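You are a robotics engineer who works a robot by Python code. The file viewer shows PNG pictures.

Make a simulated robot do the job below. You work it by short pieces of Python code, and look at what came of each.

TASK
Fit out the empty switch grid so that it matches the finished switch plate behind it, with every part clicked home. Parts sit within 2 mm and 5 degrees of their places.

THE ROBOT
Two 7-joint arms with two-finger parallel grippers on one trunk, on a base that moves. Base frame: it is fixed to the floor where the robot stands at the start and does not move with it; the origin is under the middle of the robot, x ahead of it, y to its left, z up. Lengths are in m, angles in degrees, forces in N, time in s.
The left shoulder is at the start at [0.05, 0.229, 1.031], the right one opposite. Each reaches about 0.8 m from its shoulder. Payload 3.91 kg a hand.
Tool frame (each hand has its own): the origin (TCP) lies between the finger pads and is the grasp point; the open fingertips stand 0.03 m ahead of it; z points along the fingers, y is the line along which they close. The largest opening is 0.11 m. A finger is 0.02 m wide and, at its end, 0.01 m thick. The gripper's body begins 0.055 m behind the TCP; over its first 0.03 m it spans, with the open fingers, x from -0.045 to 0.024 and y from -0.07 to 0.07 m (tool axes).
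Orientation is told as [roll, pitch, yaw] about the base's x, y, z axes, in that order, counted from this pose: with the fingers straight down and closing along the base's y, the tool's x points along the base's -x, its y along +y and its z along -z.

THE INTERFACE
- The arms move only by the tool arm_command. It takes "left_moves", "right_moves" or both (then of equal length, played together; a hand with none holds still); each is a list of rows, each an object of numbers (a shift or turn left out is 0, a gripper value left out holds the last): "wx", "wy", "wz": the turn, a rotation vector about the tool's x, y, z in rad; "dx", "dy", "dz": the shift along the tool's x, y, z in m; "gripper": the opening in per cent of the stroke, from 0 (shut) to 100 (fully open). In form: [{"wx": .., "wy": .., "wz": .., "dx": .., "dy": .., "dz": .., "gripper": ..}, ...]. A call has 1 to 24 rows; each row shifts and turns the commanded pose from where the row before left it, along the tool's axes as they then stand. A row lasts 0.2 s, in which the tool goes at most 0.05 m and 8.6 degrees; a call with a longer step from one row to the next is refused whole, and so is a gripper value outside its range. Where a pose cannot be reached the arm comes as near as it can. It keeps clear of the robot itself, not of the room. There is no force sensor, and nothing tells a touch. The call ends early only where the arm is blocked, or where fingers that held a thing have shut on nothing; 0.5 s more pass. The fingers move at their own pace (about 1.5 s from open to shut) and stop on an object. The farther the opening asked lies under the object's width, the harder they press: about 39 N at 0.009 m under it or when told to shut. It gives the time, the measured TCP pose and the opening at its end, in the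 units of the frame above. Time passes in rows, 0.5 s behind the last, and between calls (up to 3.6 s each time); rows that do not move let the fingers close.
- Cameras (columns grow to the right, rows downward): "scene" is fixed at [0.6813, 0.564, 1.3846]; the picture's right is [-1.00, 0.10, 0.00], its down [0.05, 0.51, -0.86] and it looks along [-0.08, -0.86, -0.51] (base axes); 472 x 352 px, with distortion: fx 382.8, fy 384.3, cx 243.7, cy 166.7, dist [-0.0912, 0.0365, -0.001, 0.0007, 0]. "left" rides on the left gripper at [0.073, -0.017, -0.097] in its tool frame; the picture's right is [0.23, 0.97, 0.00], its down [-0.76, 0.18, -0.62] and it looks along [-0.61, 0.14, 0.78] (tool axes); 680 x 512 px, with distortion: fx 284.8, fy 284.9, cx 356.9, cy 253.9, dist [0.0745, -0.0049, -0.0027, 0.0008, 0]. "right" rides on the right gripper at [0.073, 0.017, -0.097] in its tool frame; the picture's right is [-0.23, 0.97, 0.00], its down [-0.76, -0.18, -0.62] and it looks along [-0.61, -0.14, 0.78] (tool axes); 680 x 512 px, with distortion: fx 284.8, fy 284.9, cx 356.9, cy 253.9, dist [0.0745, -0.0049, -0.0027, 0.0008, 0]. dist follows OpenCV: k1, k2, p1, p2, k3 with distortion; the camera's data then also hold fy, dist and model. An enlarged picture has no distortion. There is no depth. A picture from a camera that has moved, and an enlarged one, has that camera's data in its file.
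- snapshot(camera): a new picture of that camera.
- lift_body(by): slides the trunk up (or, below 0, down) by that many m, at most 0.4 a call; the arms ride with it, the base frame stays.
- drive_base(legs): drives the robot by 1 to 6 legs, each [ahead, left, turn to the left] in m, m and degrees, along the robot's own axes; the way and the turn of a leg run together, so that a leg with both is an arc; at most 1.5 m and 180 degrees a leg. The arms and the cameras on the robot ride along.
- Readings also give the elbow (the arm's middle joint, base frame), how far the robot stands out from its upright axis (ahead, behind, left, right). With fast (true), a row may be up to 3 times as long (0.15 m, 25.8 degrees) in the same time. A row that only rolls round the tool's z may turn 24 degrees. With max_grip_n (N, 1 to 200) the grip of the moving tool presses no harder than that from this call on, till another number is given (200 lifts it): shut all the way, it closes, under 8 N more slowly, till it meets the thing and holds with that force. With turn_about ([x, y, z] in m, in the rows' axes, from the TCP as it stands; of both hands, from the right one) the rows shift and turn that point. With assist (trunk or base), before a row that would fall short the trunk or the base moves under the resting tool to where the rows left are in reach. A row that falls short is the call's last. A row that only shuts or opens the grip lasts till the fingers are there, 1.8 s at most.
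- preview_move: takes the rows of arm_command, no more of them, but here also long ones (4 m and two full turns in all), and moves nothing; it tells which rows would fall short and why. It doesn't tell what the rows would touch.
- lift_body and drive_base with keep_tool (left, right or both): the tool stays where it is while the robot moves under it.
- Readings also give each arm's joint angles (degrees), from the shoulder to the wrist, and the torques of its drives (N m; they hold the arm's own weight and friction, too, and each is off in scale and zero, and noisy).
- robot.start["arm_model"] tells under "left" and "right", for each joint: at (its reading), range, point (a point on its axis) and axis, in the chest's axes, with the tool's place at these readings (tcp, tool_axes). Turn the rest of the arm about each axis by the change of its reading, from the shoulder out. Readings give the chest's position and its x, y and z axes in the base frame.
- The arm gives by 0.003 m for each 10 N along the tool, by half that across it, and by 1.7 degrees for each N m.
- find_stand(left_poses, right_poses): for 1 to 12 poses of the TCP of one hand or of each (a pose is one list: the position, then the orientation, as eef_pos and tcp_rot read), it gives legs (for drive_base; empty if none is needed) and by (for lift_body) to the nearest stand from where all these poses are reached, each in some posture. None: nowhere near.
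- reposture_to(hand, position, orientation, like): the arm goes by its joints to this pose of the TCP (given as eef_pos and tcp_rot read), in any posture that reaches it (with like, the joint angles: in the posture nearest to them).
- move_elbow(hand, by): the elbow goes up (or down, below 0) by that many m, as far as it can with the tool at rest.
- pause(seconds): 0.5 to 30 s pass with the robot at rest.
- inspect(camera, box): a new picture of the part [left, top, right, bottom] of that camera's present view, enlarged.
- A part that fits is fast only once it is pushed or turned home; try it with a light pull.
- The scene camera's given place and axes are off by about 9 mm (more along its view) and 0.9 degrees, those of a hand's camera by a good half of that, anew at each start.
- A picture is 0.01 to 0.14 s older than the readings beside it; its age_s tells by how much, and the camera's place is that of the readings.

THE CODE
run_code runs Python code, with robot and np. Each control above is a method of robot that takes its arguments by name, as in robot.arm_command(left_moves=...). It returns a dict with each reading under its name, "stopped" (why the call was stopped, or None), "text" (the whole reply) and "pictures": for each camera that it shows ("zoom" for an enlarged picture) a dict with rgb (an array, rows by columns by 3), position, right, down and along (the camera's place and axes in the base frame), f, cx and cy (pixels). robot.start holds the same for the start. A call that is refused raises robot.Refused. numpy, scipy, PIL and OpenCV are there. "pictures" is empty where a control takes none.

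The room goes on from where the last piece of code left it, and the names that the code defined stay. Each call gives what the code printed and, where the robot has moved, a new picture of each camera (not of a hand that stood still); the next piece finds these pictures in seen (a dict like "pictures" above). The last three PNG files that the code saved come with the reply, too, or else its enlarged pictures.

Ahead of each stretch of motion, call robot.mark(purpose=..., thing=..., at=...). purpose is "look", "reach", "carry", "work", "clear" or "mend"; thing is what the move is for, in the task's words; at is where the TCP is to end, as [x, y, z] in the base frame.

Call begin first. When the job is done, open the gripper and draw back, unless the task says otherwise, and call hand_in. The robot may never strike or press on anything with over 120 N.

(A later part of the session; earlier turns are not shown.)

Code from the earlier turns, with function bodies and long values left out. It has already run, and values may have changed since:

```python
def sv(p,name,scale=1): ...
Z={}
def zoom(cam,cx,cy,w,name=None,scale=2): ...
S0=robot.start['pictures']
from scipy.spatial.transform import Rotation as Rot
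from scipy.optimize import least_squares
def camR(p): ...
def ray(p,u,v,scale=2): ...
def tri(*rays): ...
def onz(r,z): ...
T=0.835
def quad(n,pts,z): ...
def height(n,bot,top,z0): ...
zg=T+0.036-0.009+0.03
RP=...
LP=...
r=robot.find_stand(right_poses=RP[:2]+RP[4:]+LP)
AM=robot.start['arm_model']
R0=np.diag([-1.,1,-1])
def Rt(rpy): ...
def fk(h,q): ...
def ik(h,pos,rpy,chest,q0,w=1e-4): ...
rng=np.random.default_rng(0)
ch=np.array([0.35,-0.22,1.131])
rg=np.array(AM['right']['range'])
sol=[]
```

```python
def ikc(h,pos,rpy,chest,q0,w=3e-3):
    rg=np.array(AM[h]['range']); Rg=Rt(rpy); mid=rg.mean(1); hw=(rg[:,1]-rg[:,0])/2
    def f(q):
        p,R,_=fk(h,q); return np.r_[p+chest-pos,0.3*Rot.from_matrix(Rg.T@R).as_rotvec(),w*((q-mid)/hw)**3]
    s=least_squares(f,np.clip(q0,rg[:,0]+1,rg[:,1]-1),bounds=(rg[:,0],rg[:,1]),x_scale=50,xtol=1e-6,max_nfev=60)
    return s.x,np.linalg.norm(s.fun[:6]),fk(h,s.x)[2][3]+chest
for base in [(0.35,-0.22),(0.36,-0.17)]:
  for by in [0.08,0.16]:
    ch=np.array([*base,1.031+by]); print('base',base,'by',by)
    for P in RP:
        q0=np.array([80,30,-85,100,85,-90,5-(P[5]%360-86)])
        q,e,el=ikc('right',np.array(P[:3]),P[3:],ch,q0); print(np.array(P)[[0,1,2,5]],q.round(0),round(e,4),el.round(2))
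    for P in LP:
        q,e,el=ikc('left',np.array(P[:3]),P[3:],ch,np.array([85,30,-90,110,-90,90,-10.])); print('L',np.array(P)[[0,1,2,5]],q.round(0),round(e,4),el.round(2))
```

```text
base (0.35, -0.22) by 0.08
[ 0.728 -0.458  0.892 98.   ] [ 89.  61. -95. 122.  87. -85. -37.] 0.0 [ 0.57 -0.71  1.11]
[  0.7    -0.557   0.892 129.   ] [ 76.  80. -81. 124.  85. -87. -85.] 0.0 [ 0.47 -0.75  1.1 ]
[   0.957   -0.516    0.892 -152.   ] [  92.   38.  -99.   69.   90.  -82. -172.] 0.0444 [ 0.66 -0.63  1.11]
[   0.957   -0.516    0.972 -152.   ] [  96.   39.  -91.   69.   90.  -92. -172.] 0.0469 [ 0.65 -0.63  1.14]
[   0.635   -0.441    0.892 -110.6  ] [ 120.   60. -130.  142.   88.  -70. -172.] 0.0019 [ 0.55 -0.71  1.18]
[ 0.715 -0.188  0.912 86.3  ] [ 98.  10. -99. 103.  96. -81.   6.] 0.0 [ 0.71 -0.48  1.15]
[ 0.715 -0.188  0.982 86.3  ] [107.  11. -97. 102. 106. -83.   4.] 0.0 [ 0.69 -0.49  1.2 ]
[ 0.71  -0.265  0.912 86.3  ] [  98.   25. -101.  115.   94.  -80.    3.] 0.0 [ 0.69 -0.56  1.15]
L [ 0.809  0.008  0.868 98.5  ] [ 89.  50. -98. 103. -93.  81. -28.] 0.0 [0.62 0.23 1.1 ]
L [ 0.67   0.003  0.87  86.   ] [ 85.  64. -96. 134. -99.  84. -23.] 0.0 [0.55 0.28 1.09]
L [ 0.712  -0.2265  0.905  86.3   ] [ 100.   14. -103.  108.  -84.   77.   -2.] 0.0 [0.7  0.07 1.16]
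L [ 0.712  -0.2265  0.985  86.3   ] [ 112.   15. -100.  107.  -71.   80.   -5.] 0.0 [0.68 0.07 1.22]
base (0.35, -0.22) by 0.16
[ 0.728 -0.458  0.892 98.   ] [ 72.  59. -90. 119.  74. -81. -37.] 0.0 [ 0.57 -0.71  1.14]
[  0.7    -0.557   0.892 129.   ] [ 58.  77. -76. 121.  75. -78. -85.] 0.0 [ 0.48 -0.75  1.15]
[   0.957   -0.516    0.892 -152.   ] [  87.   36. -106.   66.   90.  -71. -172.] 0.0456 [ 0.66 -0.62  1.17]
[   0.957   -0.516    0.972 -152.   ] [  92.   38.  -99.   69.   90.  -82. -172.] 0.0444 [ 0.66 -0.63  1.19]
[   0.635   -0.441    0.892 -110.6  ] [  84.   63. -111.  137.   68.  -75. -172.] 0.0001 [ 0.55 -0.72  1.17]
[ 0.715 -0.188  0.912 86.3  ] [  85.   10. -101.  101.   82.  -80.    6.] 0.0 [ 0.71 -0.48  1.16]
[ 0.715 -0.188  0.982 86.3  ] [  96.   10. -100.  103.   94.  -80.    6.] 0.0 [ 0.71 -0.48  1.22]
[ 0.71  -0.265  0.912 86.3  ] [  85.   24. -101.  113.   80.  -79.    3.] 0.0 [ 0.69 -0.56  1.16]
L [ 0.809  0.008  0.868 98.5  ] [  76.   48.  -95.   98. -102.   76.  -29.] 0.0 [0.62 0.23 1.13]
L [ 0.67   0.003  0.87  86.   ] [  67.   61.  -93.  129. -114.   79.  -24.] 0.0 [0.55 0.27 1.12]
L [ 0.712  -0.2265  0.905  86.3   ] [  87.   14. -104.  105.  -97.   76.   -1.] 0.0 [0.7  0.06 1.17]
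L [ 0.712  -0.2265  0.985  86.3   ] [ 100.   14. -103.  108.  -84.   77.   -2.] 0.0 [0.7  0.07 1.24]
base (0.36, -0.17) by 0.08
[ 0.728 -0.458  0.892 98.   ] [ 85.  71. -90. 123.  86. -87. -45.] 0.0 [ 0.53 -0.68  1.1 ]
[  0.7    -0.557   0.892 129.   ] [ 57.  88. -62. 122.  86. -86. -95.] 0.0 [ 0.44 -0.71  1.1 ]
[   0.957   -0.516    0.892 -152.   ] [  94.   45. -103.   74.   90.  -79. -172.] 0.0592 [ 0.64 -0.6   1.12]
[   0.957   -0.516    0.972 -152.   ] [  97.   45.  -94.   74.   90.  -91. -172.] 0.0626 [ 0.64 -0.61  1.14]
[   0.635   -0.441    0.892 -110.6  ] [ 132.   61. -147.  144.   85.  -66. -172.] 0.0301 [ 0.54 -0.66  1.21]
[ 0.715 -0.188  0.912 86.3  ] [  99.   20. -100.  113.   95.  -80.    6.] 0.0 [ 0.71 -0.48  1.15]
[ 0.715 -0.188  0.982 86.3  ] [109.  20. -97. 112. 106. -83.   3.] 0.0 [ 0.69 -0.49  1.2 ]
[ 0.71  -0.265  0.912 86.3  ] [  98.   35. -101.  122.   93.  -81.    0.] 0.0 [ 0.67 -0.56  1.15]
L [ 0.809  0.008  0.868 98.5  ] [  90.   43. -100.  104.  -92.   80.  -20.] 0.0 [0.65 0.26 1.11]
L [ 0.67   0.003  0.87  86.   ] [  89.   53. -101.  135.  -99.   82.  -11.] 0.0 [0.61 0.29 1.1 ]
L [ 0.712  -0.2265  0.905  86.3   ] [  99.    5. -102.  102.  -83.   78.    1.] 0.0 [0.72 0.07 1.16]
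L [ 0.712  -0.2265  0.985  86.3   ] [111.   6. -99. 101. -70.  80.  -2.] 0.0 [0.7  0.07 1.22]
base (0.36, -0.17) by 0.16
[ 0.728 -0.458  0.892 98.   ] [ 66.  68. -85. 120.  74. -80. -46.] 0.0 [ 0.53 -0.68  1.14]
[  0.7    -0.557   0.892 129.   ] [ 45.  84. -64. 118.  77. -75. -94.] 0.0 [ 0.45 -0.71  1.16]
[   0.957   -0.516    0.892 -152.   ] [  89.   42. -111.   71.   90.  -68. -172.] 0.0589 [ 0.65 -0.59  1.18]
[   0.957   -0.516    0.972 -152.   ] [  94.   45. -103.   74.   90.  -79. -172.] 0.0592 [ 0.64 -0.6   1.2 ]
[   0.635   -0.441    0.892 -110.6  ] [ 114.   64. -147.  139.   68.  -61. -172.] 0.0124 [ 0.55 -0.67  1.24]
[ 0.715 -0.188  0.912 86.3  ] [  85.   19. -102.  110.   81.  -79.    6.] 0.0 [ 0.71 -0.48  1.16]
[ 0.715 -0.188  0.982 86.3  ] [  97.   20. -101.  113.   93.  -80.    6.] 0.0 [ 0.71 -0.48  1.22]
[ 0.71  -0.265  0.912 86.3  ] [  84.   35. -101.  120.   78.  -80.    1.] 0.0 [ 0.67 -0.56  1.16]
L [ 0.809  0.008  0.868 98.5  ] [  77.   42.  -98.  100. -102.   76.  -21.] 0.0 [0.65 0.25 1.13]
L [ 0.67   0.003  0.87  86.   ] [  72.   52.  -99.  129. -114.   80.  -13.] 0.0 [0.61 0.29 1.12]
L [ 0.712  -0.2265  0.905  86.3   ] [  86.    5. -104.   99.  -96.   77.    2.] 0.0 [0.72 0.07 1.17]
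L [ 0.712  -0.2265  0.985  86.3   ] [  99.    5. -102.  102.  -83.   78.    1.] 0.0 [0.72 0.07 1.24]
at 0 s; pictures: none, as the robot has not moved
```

```python
RP2=RP+[[0.635,-0.441,zg+0.09,0,0,-110.6],[0.712,-0.239,zg+0.02,0,0,86.3]]
for base in [(0.385,-0.07),(0.385,-0.10)]:
  for by in [-0.03,0.03]:
    ch=np.array([*base,1.031+by]); print('base',base,'by',by)
    for P in RP2:
        q0=np.array([-30,130,40,110,-50,80,-(P[5]%360-360)-140])
        q,e,el=ikc('right',np.array(P[:3]),P[3:],ch,q0); 
        q0=np.array([100,40,-110,110,-80,80,-(P[5]%360-360)-130])
        q2,e2,el2=ikc('right',np.array(P[:3]),P[3:],ch,q0); 
        print(np.array(P)[[0,1,2,5]],q.round(0),round(e,4),el.round(2),'|',q2.round(0),round(e2,4),el2.round(2))
    for P in LP:
        q,e,el=ikc('left',np.array(P[:3]),P[3:],ch,np.array([85,30,-90,110,-90,90,-10.])); print('L',np.array(P)[[0,1,2,5]],q.round(0),round(e,4),el.round(2))
```

```text
-67.  78.  59.] 0.0 [ 0.4  -0.58  1.13] | [ 20. 118. -26. 111. -67.  78.  59.] 0.0 [ 0.4  -0.58  1.13]
[   0.957   -0.516    0.892 -152.   ] [-60. 141.  37.  49. -51.  82. -31.] 0.0001 [ 0.66 -0.48  1.11] | [ 104.   46. -102.   49.  -81.   95.  -26.] 0.0 [ 0.66 -0.51  1.05]
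[   0.957   -0.516    0.972 -152.   ] [-57. 144.  42.  40. -53.  94. -34.] 0.0002 [ 0.66 -0.47  1.13] | [ 113.   40. -107.   39.  -78.  103.  -30.] 0.0 [ 0.67 -0.49  1.09]
[   0.635   -0.441    0.892 -110.6  ] [ 35. 119. -27. 138. -67.  80. -39.] 0.0001 [ 0.37 -0.58  1.13] | [ 35. 119. -27. 138. -66.  80. -39.] 0.0001 [ 0.37 -0.58  1.13]
[ 0.715 -0.188  0.912 86.3  ] [-40. 147.  57. 125. -55.  69. 167.] 0.0001 [ 0.62 -0.45  1.2 ] | [ 133.   36. -115.  125.  -60.   75.  170.] 0.0001 [ 0.63 -0.47  1.17]
[ 0.715 -0.188  0.982 86.3  ] [-32. 147.  60. 118. -45.  78. 161.] 0.0001 [ 0.59 -0.46  1.22] | [ 140.   36. -111.  118.  -50.   83.  166.] 0.0 [ 0.61 -0.47  1.2 ]
[ 0.71  -0.265  0.912 86.3  ] [-29. 135.  43. 130. -56.  70. 155.] 0.0001 [ 0.56 -0.51  1.19] | [ 126.   55. -107.  130.  -67.   87.  165.] 0.0001 [ 0.59 -0.54  1.11]
[   0.635   -0.441    0.982 -110.6  ] [ 33. 123. -11. 129. -52.  92. -43.] 0.0 [ 0.36 -0.56  1.15] | [ 33. 123. -11. 129. -52.  92. -43.] 0.0 [ 0.36 -0.56  1.15]
[ 0.712 -0.239  0.912 86.3  ] [-33. 139.  49. 129. -56.  69. 159.] 0.0001 [ 0.58 -0.49  1.2 ] | [ 128.   49. -110.  129.  -65.   83.  167.] 0.0001 [ 0.61 -0.52  1.13]
L [ 0.809  0.008  0.868 98.5  ] [ 109.   28. -103.  104.  -74.   83.   -8.] 0.0 [0.7  0.29 1.09]
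L [ 0.67   0.003  0.87  86.   ] [114.  30. -99. 131. -72.  79.   4.] 0.0 [0.69 0.3  1.11]
L [ 0.712  -0.2265  0.905  86.3   ] [114. -12. -95.  83. -65.  83.  -1.] 0.0 [0.71 0.07 1.12]
L [ 0.712  -0.2265  0.985  86.3   ] [125. -12. -93.  76. -54.  88.  -7.] 0.0 [0.68 0.07 1.17]
base (0.385, -0.07) by 0.03
[ 0.728 -0.458  0.892 98.   ] [ -8. 114.  -1. 121. -74.  70. 112.] 0.0 [ 0.47 -0.58  1.18] | [ 74.  87. -70. 121. -88.  94. 116.] 0.0 [ 0.47 -0.61  1.06]
[  0.7    -0.557   0.892 129.   ] [-35.  77.  48. 113. -96. 105.  64.] 0.0 [ 0.41 -0.6   1.01] | [ 18. 114. -32. 113. -73.  71.  61.] 0.0 [ 0.42 -0.59  1.18]
[   0.957   -0.516    0.892 -152.   ] [-65. 141.  34.  52. -49.  74. -31.] 0.0001 [ 0.67 -0.49  1.15] | [ 96.  48. -98.  52. -84.  90. -24.] 0.0 [ 0.66 -0.52  1.08]
[   0.957   -0.516    0.972 -152.   ] [-59. 142.  38.  48. -52.  85. -31.] 0.0001 [ 0.66 -0.48  1.18] | [ 107.   45. -104.   48.  -80.   97.  -26.] 0.0 [ 0.66 -0.51  1.12]
[   0.635   -0.441    0.892 -110.6  ] [-40.  73.  52. 140. -90. 107. -32.] 0.0001 [ 0.4  -0.6   0.99] | [ 31. 115. -37. 140. -78.  72. -35.] 0.0001 [ 0.39 -0.58  1.17]
[ 0.715 -0.188  0.912 86.3  ] [-49. 147.  55. 128. -67.  63. 172.] 0.0032 [ 0.65 -0.45  1.23] | [ 133.   31. -127.  128.  -65.   61.  172.] 0.0001 [ 0.64 -0.45  1.24]
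[ 0.715 -0.188  0.982 86.3  ] [-39. 147.  58. 124. -54.  70. 166.] 0.0001 [ 0.61 -0.46  1.26] | [ 134.   36. -114.  124.  -58.   76.  170.] 0.0001 [ 0.63 -0.47  1.24]
[ 0.71  -0.265  0.912 86.3  ] [-38. 136.  41. 133. -67.  63. 161.] 0.0001 [ 0.59 -0.51  1.23] | [ 112.   57. -105.  133.  -79.   85.  168.] 0.0001 [ 0.61 -0.55  1.13]
[   0.635   -0.441    0.982 -110.6  ] [ 35. 120. -22. 135. -61.  84. -40.] 0.0 [ 0.36 -0.57  1.19] | [ 35. 120. -22. 135. -61.  84. -40.] 0.0 [ 0.36 -0.57  1.19]
[ 0.712 -0.239  0.912 86.3  ] [-42. 140.  46. 132. -67.  62. 165.] 0.0001 [ 0.61 -0.49  1.23] | [ 115.   50. -108.  132.  -77.   81.  172.] 0.0001 [ 0.63 -0.53  1.14]
L [ 0.809  0.008  0.868 98.5  ] [ 100.   28. -103.  105.  -83.   80.   -6.] 0.0 [0.71 0.29 1.11]
L [ 0.67   0.003  0.87  86.   ] [ 104.   30. -103.  133.  -85.   78.    7.] 0.0 [0.71 0.29 1.12]
L [ 0.712  -0.2265  0.905  86.3   ] [105. -13. -97.  85. -75.  81.   2.] 0.0 [0.72 0.07 1.14]
L [ 0.712  -0.2265  0.985  86.3   ] [117. -12. -95.  82. -62.  84.  -2.] 0.0 [0.7  0.07 1.2 ]
base (0.385, -0.1) by -0.03
[ 0.728 -0.458  0.892 98.   ] [ -7. 118.   8. 122. -65.  76. 115.] 0.0 [ 0.47 -0.6   1.15] | [103.  83. -87. 122. -80. 102. 123.] 0.0 [ 0.49 -0.63  1.02]
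[  0.7    -0.557   0.892 129.   ] [ 19. 117. -22. 116. -67.  78.  65.] 0.0 [ 0.41 -0.61  1.13] | [ 19. 117. -22. 116. -67.  78.  65.] 0.0 [ 0.41 -0.61  1.13]
[   0.957   -0.516    0.892 -152.   ] [-59. 141.  39.  55. -53.  81. -26.] 0.0001 [ 0.66 -0.51  1.12] | [ 105.   46. -103.   55.  -80.   94.  -20.] 0.0 [ 0.66 -0.54  1.06]
[   0.957   -0.516    0.972 -152.   ] [-56. 144.  44.  46. -54.  93. -28.] 0.0001 [ 0.66 -0.5   1.13] | [ 114.   41. -107.   46.  -76.  102.  -24.] 0.0 [ 0.66 -0.52  1.1 ]
[   0.635   -0.441    0.892 -110.6  ] [ 27. 117. -18. 141. -65.  79. -32.] 0.0001 [ 0.39 -0.61  1.13] | [ 27. 117. -18. 141. -65.  79. -32.] 0.0001 [ 0.39 -0.61  1.13]
[ 0.715 -0.188  0.912 86.3  ] [-50. 147.  68. 123. -60.  75. 172.] 0.0098 [ 0.65 -0.48  1.17] | [ 137.   28. -118.  122.  -55.   69.  171.] 0.0001 [ 0.63 -0.46  1.2 ]
[ 0.715 -0.188  0.982 86.3  ] [-48. 147.  78. 116. -53.  86. 172.] 0.0023 [ 0.64 -0.48  1.18] | [ 142.   30. -113.  116.  -47.   79.  166.] 0.0 [ 0.61 -0.47  1.22]
[ 0.71  -0.265  0.912 86.3  ] [-33. 139.  49. 129. -56.  69. 160.] 0.0001 [ 0.58 -0.52  1.2 ] | [ 128.   48. -110.  129.  -65.   83.  168.] 0.0001 [ 0.61 -0.55  1.13]
[   0.635   -0.441    0.982 -110.6  ] [ 28. 122.  -3. 132. -50.  91. -36.] 0.0 [ 0.38 -0.59  1.16] | [ 170.   86. -131.  132.  -59.  115.  -18.] 0.0014 [ 0.45 -0.64  1.04]
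[ 0.712 -0.239  0.912 86.3  ] [-37. 143.  54. 127. -55.  69. 164.] 0.0001 [ 0.6 -0.5  1.2] | [ 131.   42. -113.  127.  -62.   78.  170.] 0.0001 [ 0.62 -0.52  1.15]
L [ 0.809  0.008  0.868 98.5  ] [ 109.   33. -103.  106.  -75.   84.  -11.] 0.0 [0.69 0.28 1.09]
L [ 0.67   0.003  0.87  86.   ] [113.  37. -99. 134. -73.  81.   0.] 0.0 [0.67 0.3  1.1 ]
L [ 0.712  -0.2265  0.905  86.3   ] [115.  -7. -96.  90. -65.  82.  -0.] 0.0 [0.71 0.07 1.13]
L [ 0.712  -0.2265  0.985  86.3   ] [126.  -7. -94.  83. -54.  87.  -6.] 0.0 [0.68 0.07 1.18]
base (0.385, -0.1) by 0.03
[ 0.728 -0.458  0.892 98.   ] [-15. 115.   7. 124. -74.  69. 118.] 0.0 [ 0.49 -0.61  1.19] | [ 85.  84. -80. 124. -88.  94. 122.] 0.0 [ 0.49 -0.64  1.06]
[  0.7    -0.557   0.892 129.   ] [ 16. 113. -28. 118. -74.  71.  67.] 0.0 [ 0.42 -0.62  1.18] | [ 16. 113. -28. 118. -74.  71.  67.] 0.0 [ 0.42 -0.62  1.18]
[   0.957   -0.516    0.892 -152.   ] [-64. 141.  36.  57. -52.  73. -25.] 0.0001 [ 0.67 -0.51  1.16] | [ 97.  48. -99.  57. -84.  89. -19.] 0.0 [ 0.66 -0.54  1.08]
[   0.957   -0.516    0.972 -152.   ] [-58. 142.  40.  53. -53.  84. -26.] 0.0001 [ 0.66 -0.51  1.18] | [ 107.   45. -104.   53.  -79.   96.  -21.] 0.0 [ 0.66 -0.53  1.13]
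[   0.635   -0.441    0.892 -110.6  ] [-34.  77.  44. 143. -89. 104. -24.] 0.0001 [ 0.42 -0.63  1.01] | [ 23. 112. -27. 143. -79.  73. -27.] 0.0001 [ 0.41 -0.62  1.17]
[ 0.715 -0.188  0.912 86.3  ] [-55. 147.  62. 125. -67.  68. 172.] 0.0214 [ 0.66 -0.48  1.21] | [ 136.   22. -129.  125.  -60.   56.  172.] 0.0001 [ 0.65 -0.43  1.26]
[ 0.715 -0.188  0.982 86.3  ] [-49. 147.  70. 122. -58.  76. 172.] 0.0082 [ 0.64 -0.48  1.23] | [ 138.   29. -117.  122.  -54.   70.  170.] 0.0001 [ 0.63 -0.46  1.26]
[ 0.71  -0.265  0.912 86.3  ] [-42. 140.  47. 132. -67.  62. 166.] 0.0001 [ 0.61 -0.52  1.23] | [ 118.   49. -111.  132.  -76.   79.  172.] 0.0001 [ 0.63 -0.55  1.16]
[   0.635   -0.441    0.982 -110.6  ] [ 28. 119. -13. 138. -60.  83. -33.] 0.0001 [ 0.38 -0.6   1.2 ] | [ 28. 119. -13. 138. -60.  83. -33.] 0.0001 [ 0.38 -0.6   1.2 ]
[ 0.712 -0.239  0.912 86.3  ] [-46. 144.  52. 130. -67.  63. 170.] 0.0001 [ 0.63 -0.5   1.23] | [ 130.   38. -124.  130.  -69.   67.  172.] 0.0001 [ 0.64 -0.51  1.21]
L [ 0.809  0.008  0.868 98.5  ] [ 100.   34. -102.  107.  -84.   81.   -9.] 0.0 [0.7  0.28 1.1 ]
L [ 0.67   0.003  0.87  86.   ] [ 103.   37. -103.  136.  -86.   79.    4.] 0.0001 [0.69 0.3  1.11]
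L [ 0.712  -0.2265  0.905  86.3   ] [106.  -7. -98.  92. -74.  80.   3.] 0.0 [0.73 0.07 1.14]
L [ 0.712  -0.2265  0.985  86.3   ] [118.  -7. -95.  89. -62.  83.  -2.] 0.0 [0.71 0.07 1.2 ]
at 0 s; pictures: none, as the robot has not moved
```

```python
ST=dict(robot.start)
def pose(h,st=None):
    st=st or ST; return np.array(st[h+'_eef_pos']),Rt(st[h+'_tcp_rot'])
def mkrow(p0,Ra,p1,Rb,g=None):
    d=Ra.T@(p1-p0); w=Rot.from_matrix(Ra.T@Rb).as_rotvec()
    r=dict(dx=float(d[0]),dy=float(d[1]),dz=float(d[2]),wx=float(w[0]),wy=float(w[1]),wz=float(w[2]))
    if g is not None: r['gripper']=float(g)
    return r
def prev(h,wps,off=(0,0,0),yaw0=0):
    p,R=pose(h); rows=[]; y=yaw0
    for w in wps:
        n=int(np.ceil(max(abs(w[3]-y)/100,1e-3))); pa=p.copy(); ya=y
        for k in range(1,n+1):
            p1=pa+(np.array(w[:3])-off-pa)*k/n; y=ya+(w[3]-ya)*k/n; R1=Rt([0,0,y]); rows.append(mkrow(p,R,p1,R1)); p,R=p1,R1
    return robot.preview_move(**{h+'_moves':rows})['text']
print(onz(ray(Z['knob'],630,517),0.851),onz(ray(Z['l0'],234,580),0.851)); print(onz(ray(Z['p1'],810,547),T),onz(ray(Z['r0'],419,639),T))
zu=0.985; zp=0.91
def cyc(x,y,yaw,gy): return [(x,y,zu,yaw),(x,y,zg,yaw),(x,y,zu,yaw),(0.712,gy,zu,-273.7),(0.712,gy,zp,-273.7),(0.712,gy,zu,-273.7)]
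for off in [(0.395,-0.03,0),(0.395,-0.06,0)]:
    print('==',off)
    print(prev('right',cyc(0.635,-0.441,-110.6,-0.265)+cyc(0.957,-0.516,-152,-0.239),np.array(off)))
    print(prev('right',cyc(0.70,-0.557,-231,-0.214)+cyc(0.728,-0.458,-262,-0.188),np.array(off)))
    print(prev('left',[(0.809,0.008,zu,98.5),(0.809,0.008,0.868,98.5),(0.809,0.008,zu,98.5),(0.712,-0.2265,zu,86.3),(0.712,-0.2265,0.9,86.3)],np.array(off)))
```

```text
[0.6679 0.0091 0.851 ] [ 0.6765 -0.0003  0.851 ]
[ 0.6185 -0.4255  0.835 ] [ 0.6318 -0.4325  0.835 ]
== (0.395, -0.03, 0)
every row is in reach
every row is in reach
left hand would fall short: row 4, 5 (row 4: the arm would meet the other arm; short by 0.019 m and 1.0 degrees; the last pose is in reach with the trunk moved by 0.05 m; with assist the robot looks for a place from which the rows are in reach)
== (0.395, -0.06, 0)
every row is in reach
every row is in reach
every row is in reach
at 0 s; pictures: scene
```

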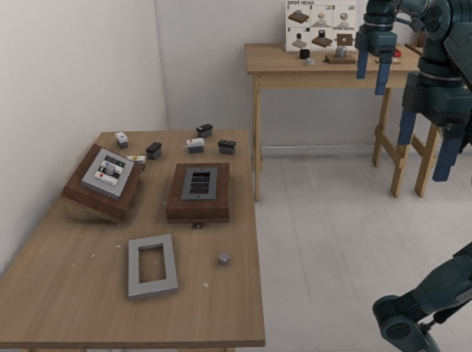

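```python
LOG=[]
def upd(r,show=True):
    global ST
    ST={**ST,**{k:v for k,v in r.items() if k not in('pictures',)}}; LOG.append({k:v for k,v in r.items() if k!='pictures'})
    if show: print(r['text'])
    return r
robot.mark(purpose='reach',thing='USB module for the switch grid',at=[0.703,-0.352,1.119])
r=upd(robot.drive_base(legs=[[0.40,-0.065,0]]))
```

```text
time_s: 2.8
left_eef_pos: [0.7441, -0.0121, 1.1105]
left_tcp_rot: [0.0, 0.0, -0.3]
left_gripper_width: 0.1099
left_joint angles: [115.4, 20.9, -68.7, 96.1, -60.3, 115.2, -93.4]
left_joint torques: [11.52, 0.12, 4.91, -2.68, 0.03, 0.09, 0.08]
left_elbow: [0.7103, 0.2557, 1.1644]
right_eef_pos: [0.6967, -0.3533, 1.1204]
right_tcp_rot: [0.0, 0.0, -0.4]
right_gripper_width: 0.1102
right_joint angles: [-3.6, 127.1, 40.5, 110.5, -41.6, 103.1, -138.3]
right_joint torques: [5.36, 6.07, 4.02, -3.78, 0.03, 0.02, 0.0]
right_elbow: [0.4718, -0.536, 1.2256]
trunk travel left (down, up): [-0.251, 0.252]
robot x, y, heading: [0.3948, -0.0659, -0.1]
stands out: [0.395, 0.295, 0.388, 0.543]
chest position: [0.3949, -0.0672, 1.0307]
chest axes: [[1.0, -0.006, -0.0001], [0.006, 1.0, 0.0001], [0.0001, -0.0001, 1.0]]
at 3 s; pictures: scene, right, left
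```

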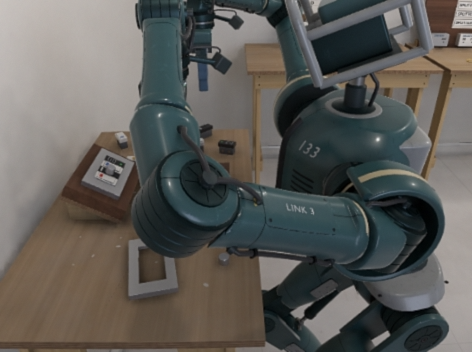

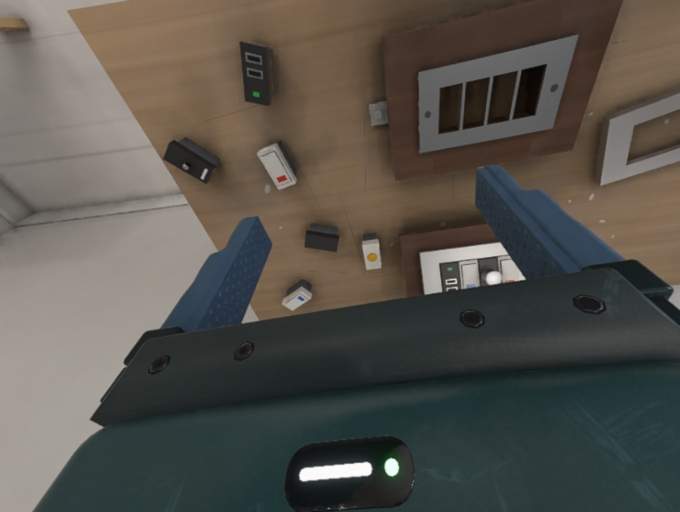

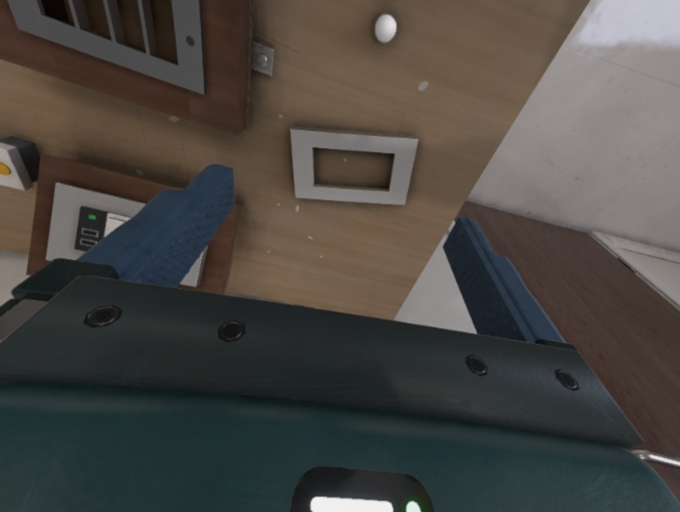

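```python
VIEW={}   # picture name -> (view id, camera, state)
for n in ['all','model','parts','p1','p2','grid','cover','knob','corner']: VIEW[n]=('scene','scene',None)
VIEW['l0']=('l0','left',dict(robot.start)); VIEW['r0']=('r0','right',dict(robot.start))
def zm(cam,vid,name,cx,cy,w,scale=2):
    W,Hh=(472,352) if cam=='scene' else (680,512)
    h=w*0.75; cx=min(max(cx,w/2),W-w/2); cy=min(max(cy,h/2),Hh-h/2)
    p=zoom(cam,cx,cy,w,name,scale); VIEW[name]=(vid,cam,dict(ST)); return p
S1=dict(seen)
zm('right','r1','r1g',497,92,180); zm('right','r1','r1u',256,75,114); zm('right','r1','r1m',232,165,150)
for c in ['left','right']:
    p,R=pose(c); print(R.T@(S1[c]['position']-p)); print(R.T@camR(S1[c])); p,R=pose(c,robot.start); print(R.T@(S0[c]['position']-p)); print(R.T@camR(S0[c]))
print(Z['r1g']['position'],S1['right']['position'])
```

```text
[ 0.0723 -0.0159 -0.0959]
[[ 0.2269 -0.762  -0.6066]
 [ 0.9739  0.1775  0.1413]
 [ 0.     -0.6228  0.7824]]
[ 0.0733 -0.0175 -0.0962]
[[ 0.2267 -0.7616 -0.6071]
 [ 0.974   0.1751  0.1441]
 [-0.0035 -0.624   0.7815]]
[ 0.074   0.0168 -0.0955]
[[-0.2288 -0.7606 -0.6076]
 [ 0.9735 -0.1789 -0.1426]
 [-0.0002 -0.6241  0.7814]]
[ 0.0736  0.0167 -0.0986]
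[[-0.2272 -0.7615 -0.6071]
 [ 0.9739 -0.1775 -0.1417]
 [ 0.0001 -0.6234  0.7819]]
[ 0.6228 -0.336   1.2159] [ 0.6228 -0.336   1.2159]
at 3 s; pictures: r1g.png, r1u.png, r1m.png
```

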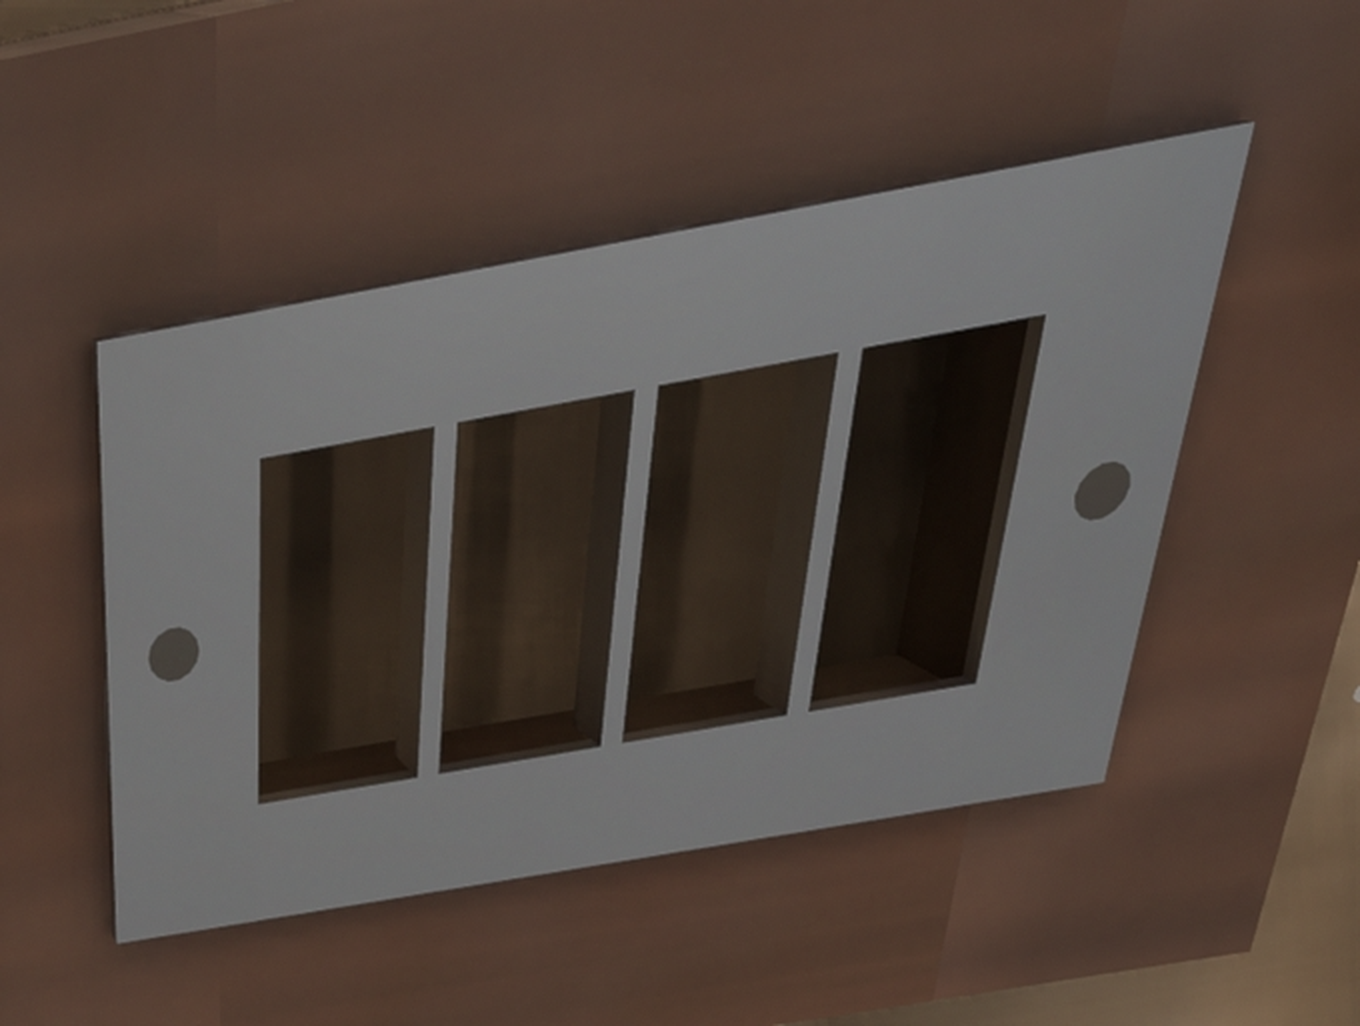

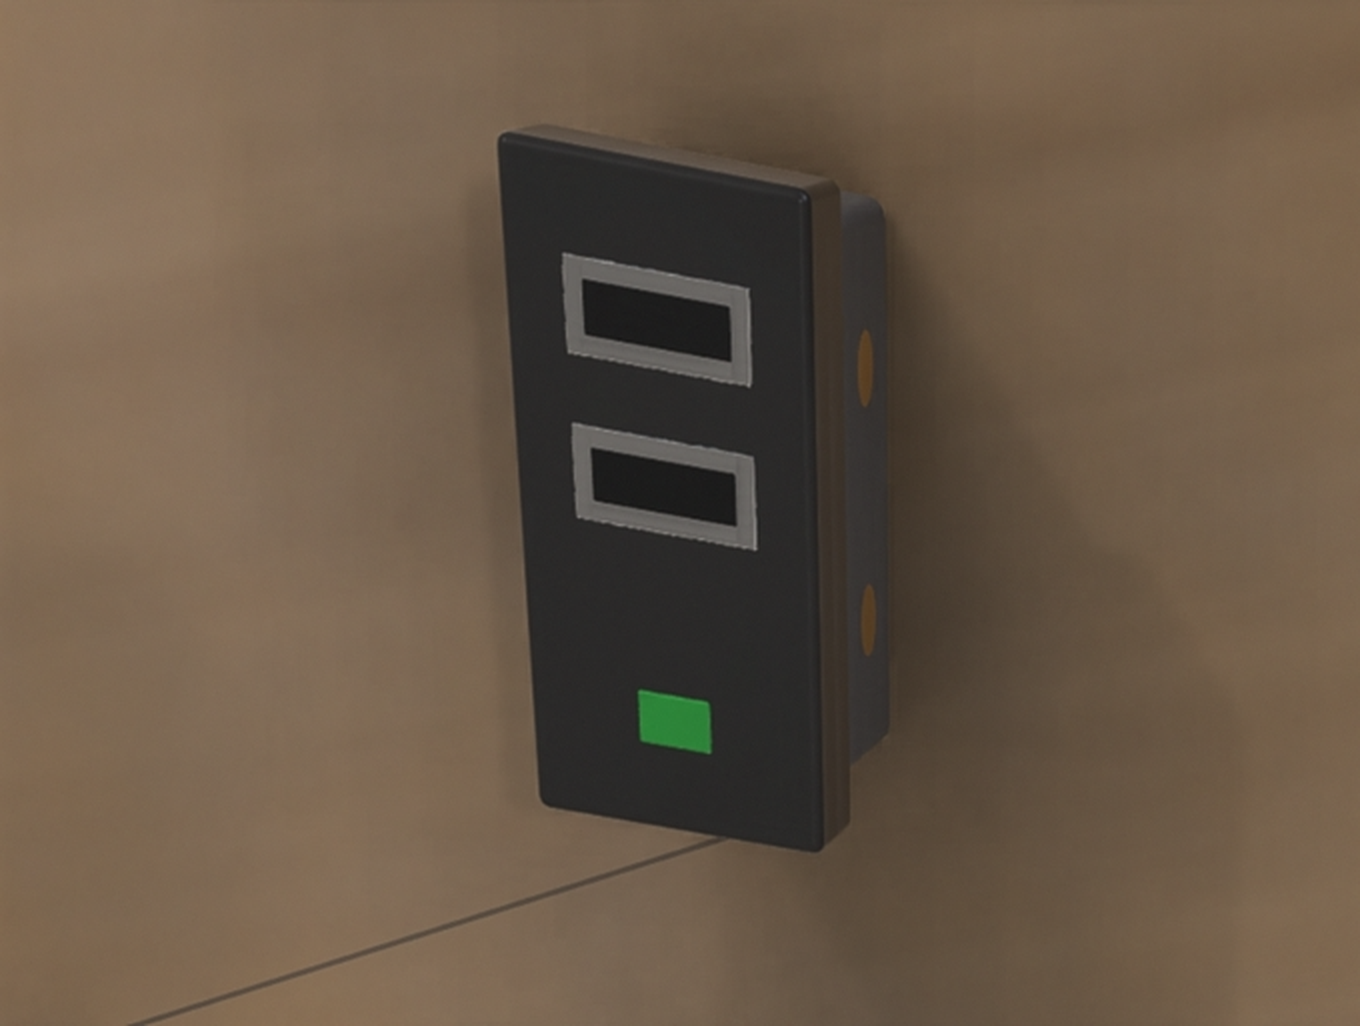

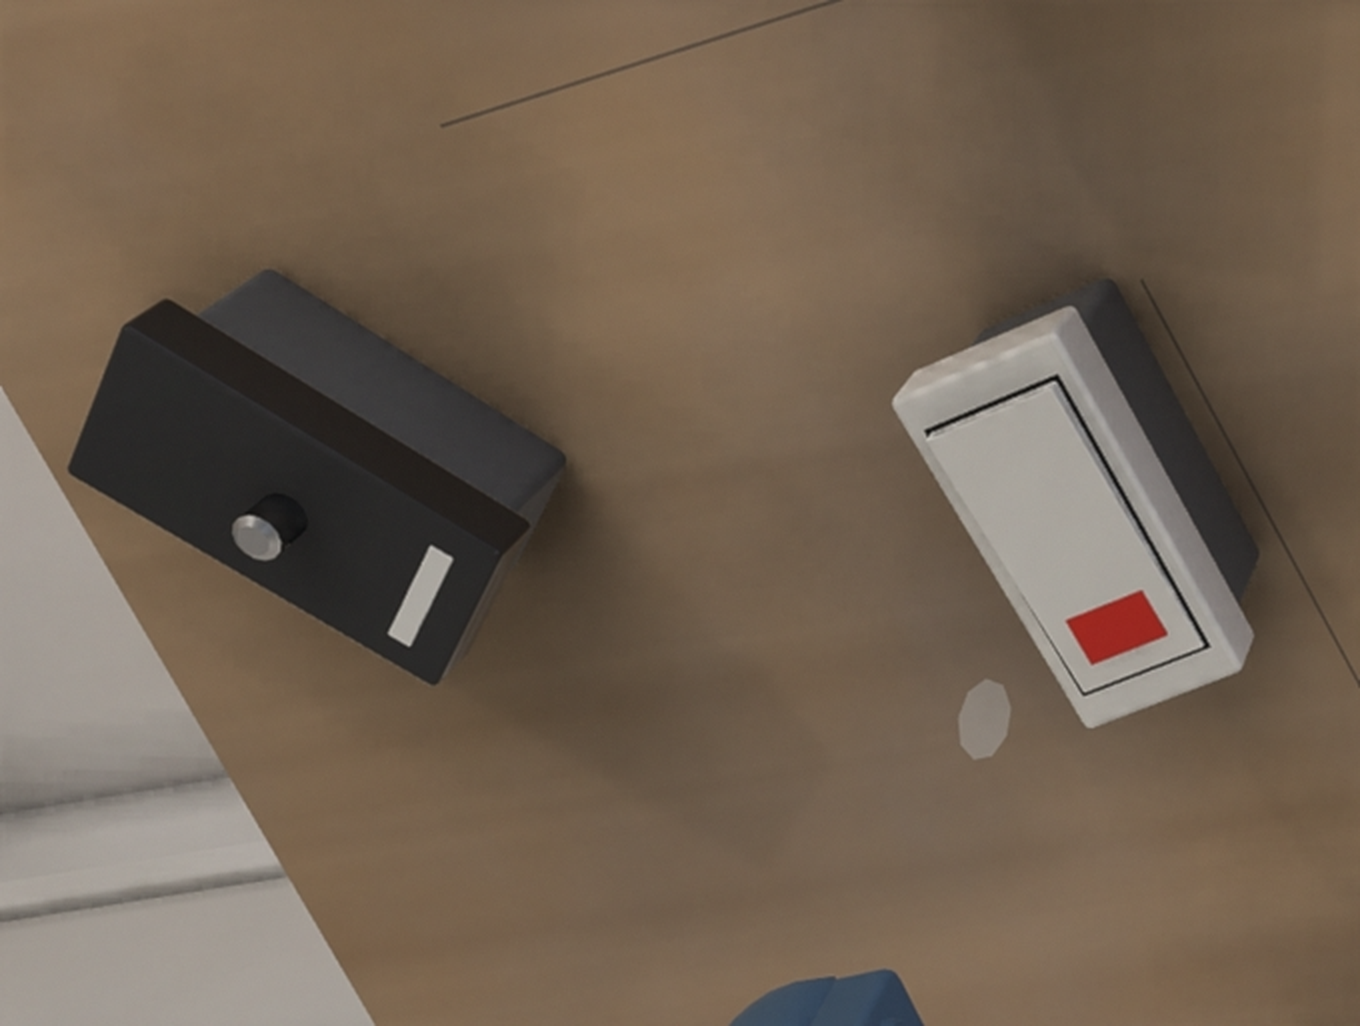

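```python
zm('right','r1','r1b',285,262,150); zm('right','r1','r1f',500,200,114); zm('left','l1','l1g',120,70,240)
```

```text
at 3 s; pictures: r1b.png, r1f.png, l1g.png
```

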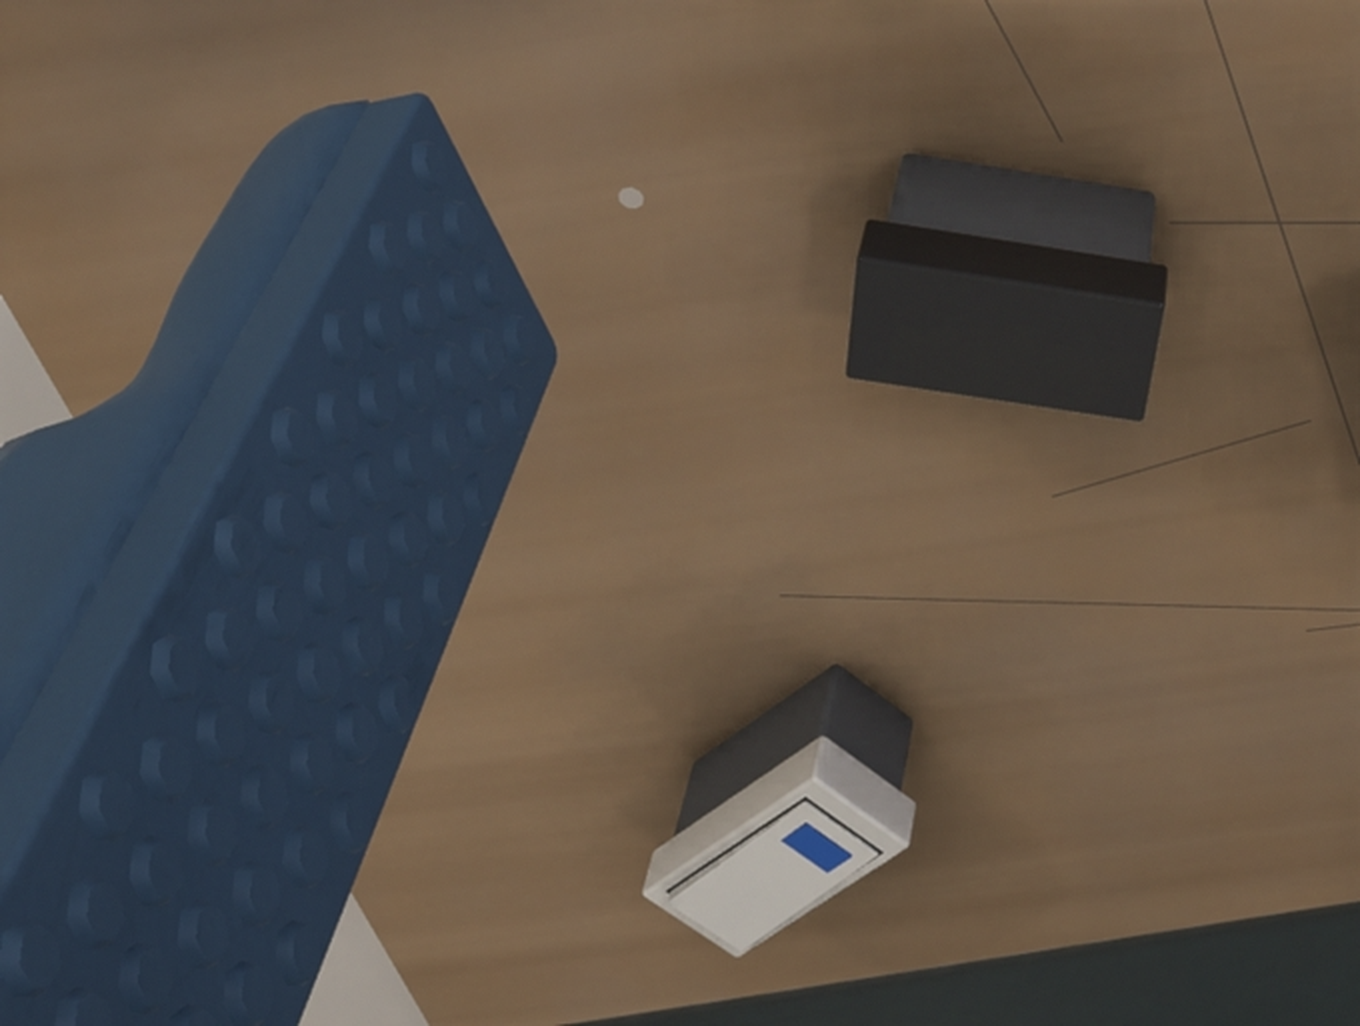

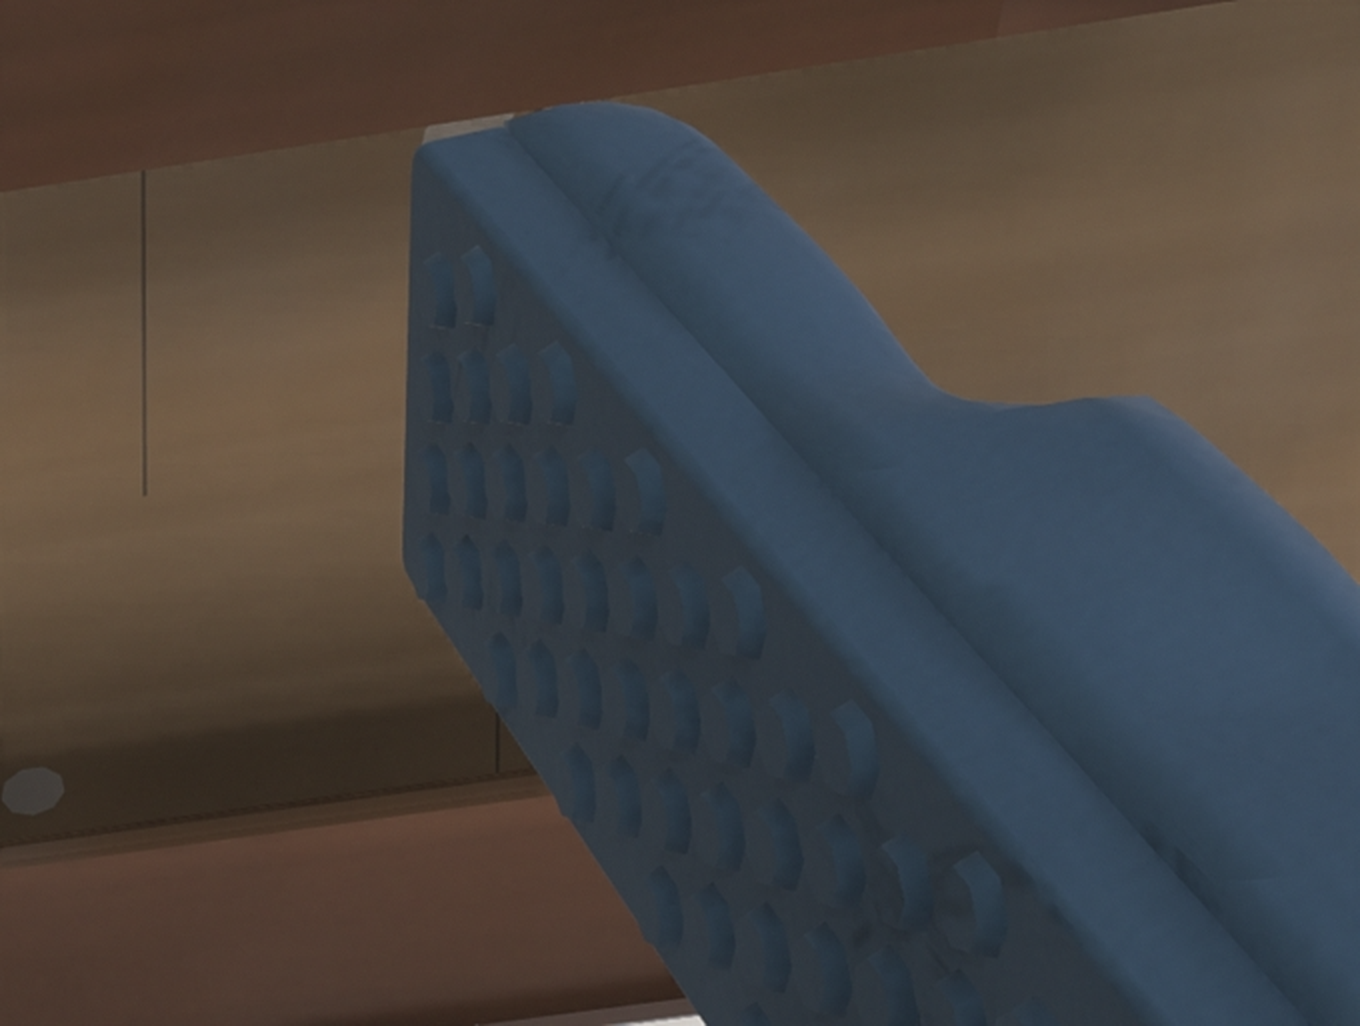

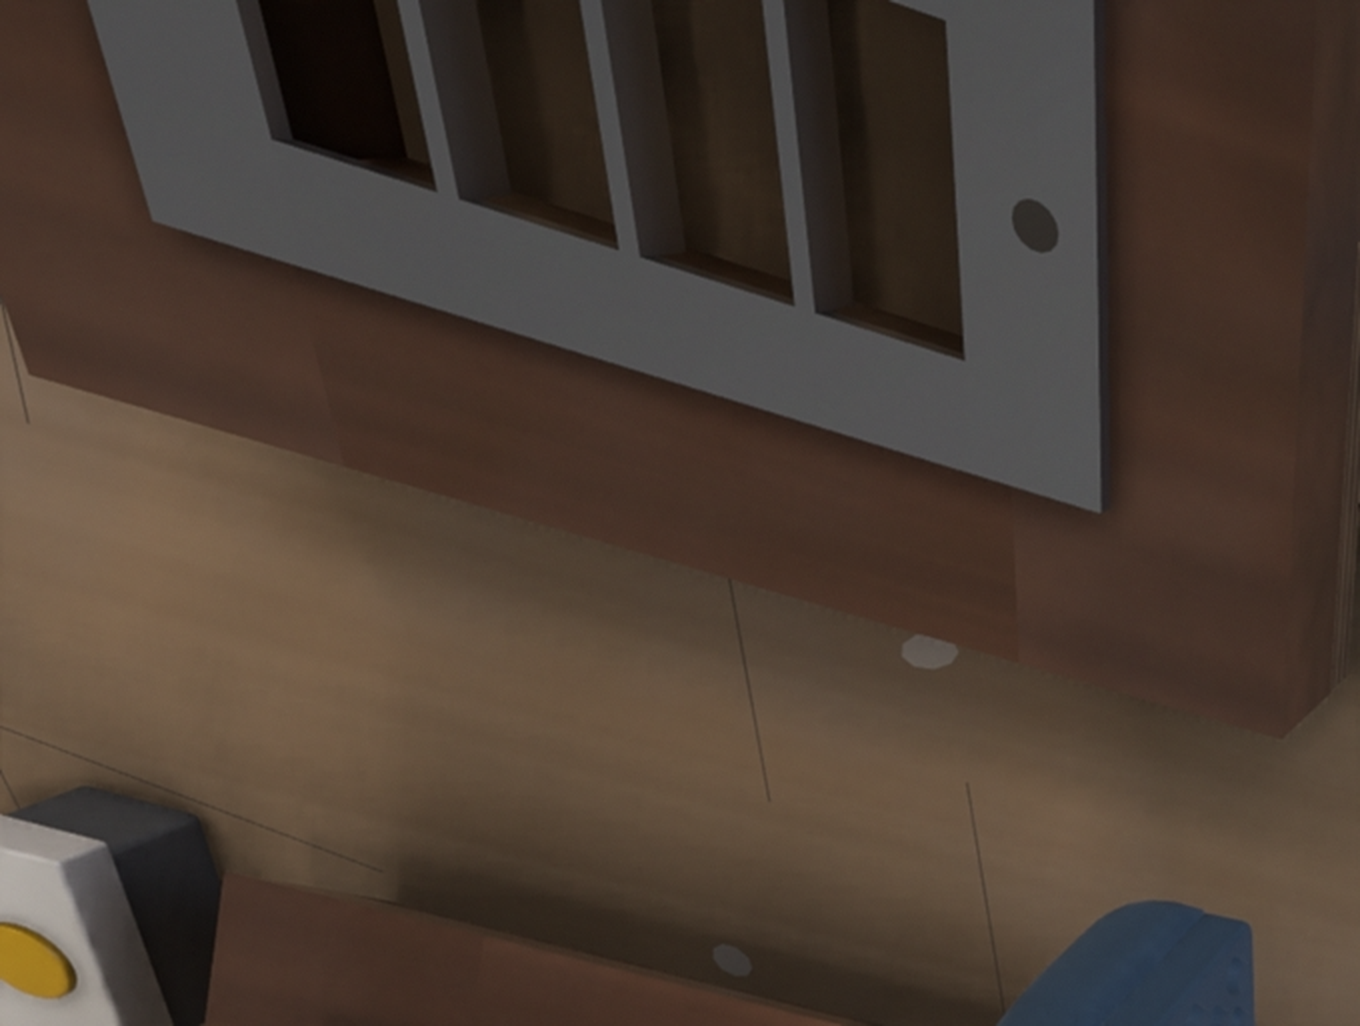

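```python
zm('left','l1','l1c',353,166,150); zm('left','l1','l1k',395,50,114); zm('right','r1','r1model',470,265,130)
```

```text
at 3 s; pictures: l1c.png, l1k.png, r1model.png
```

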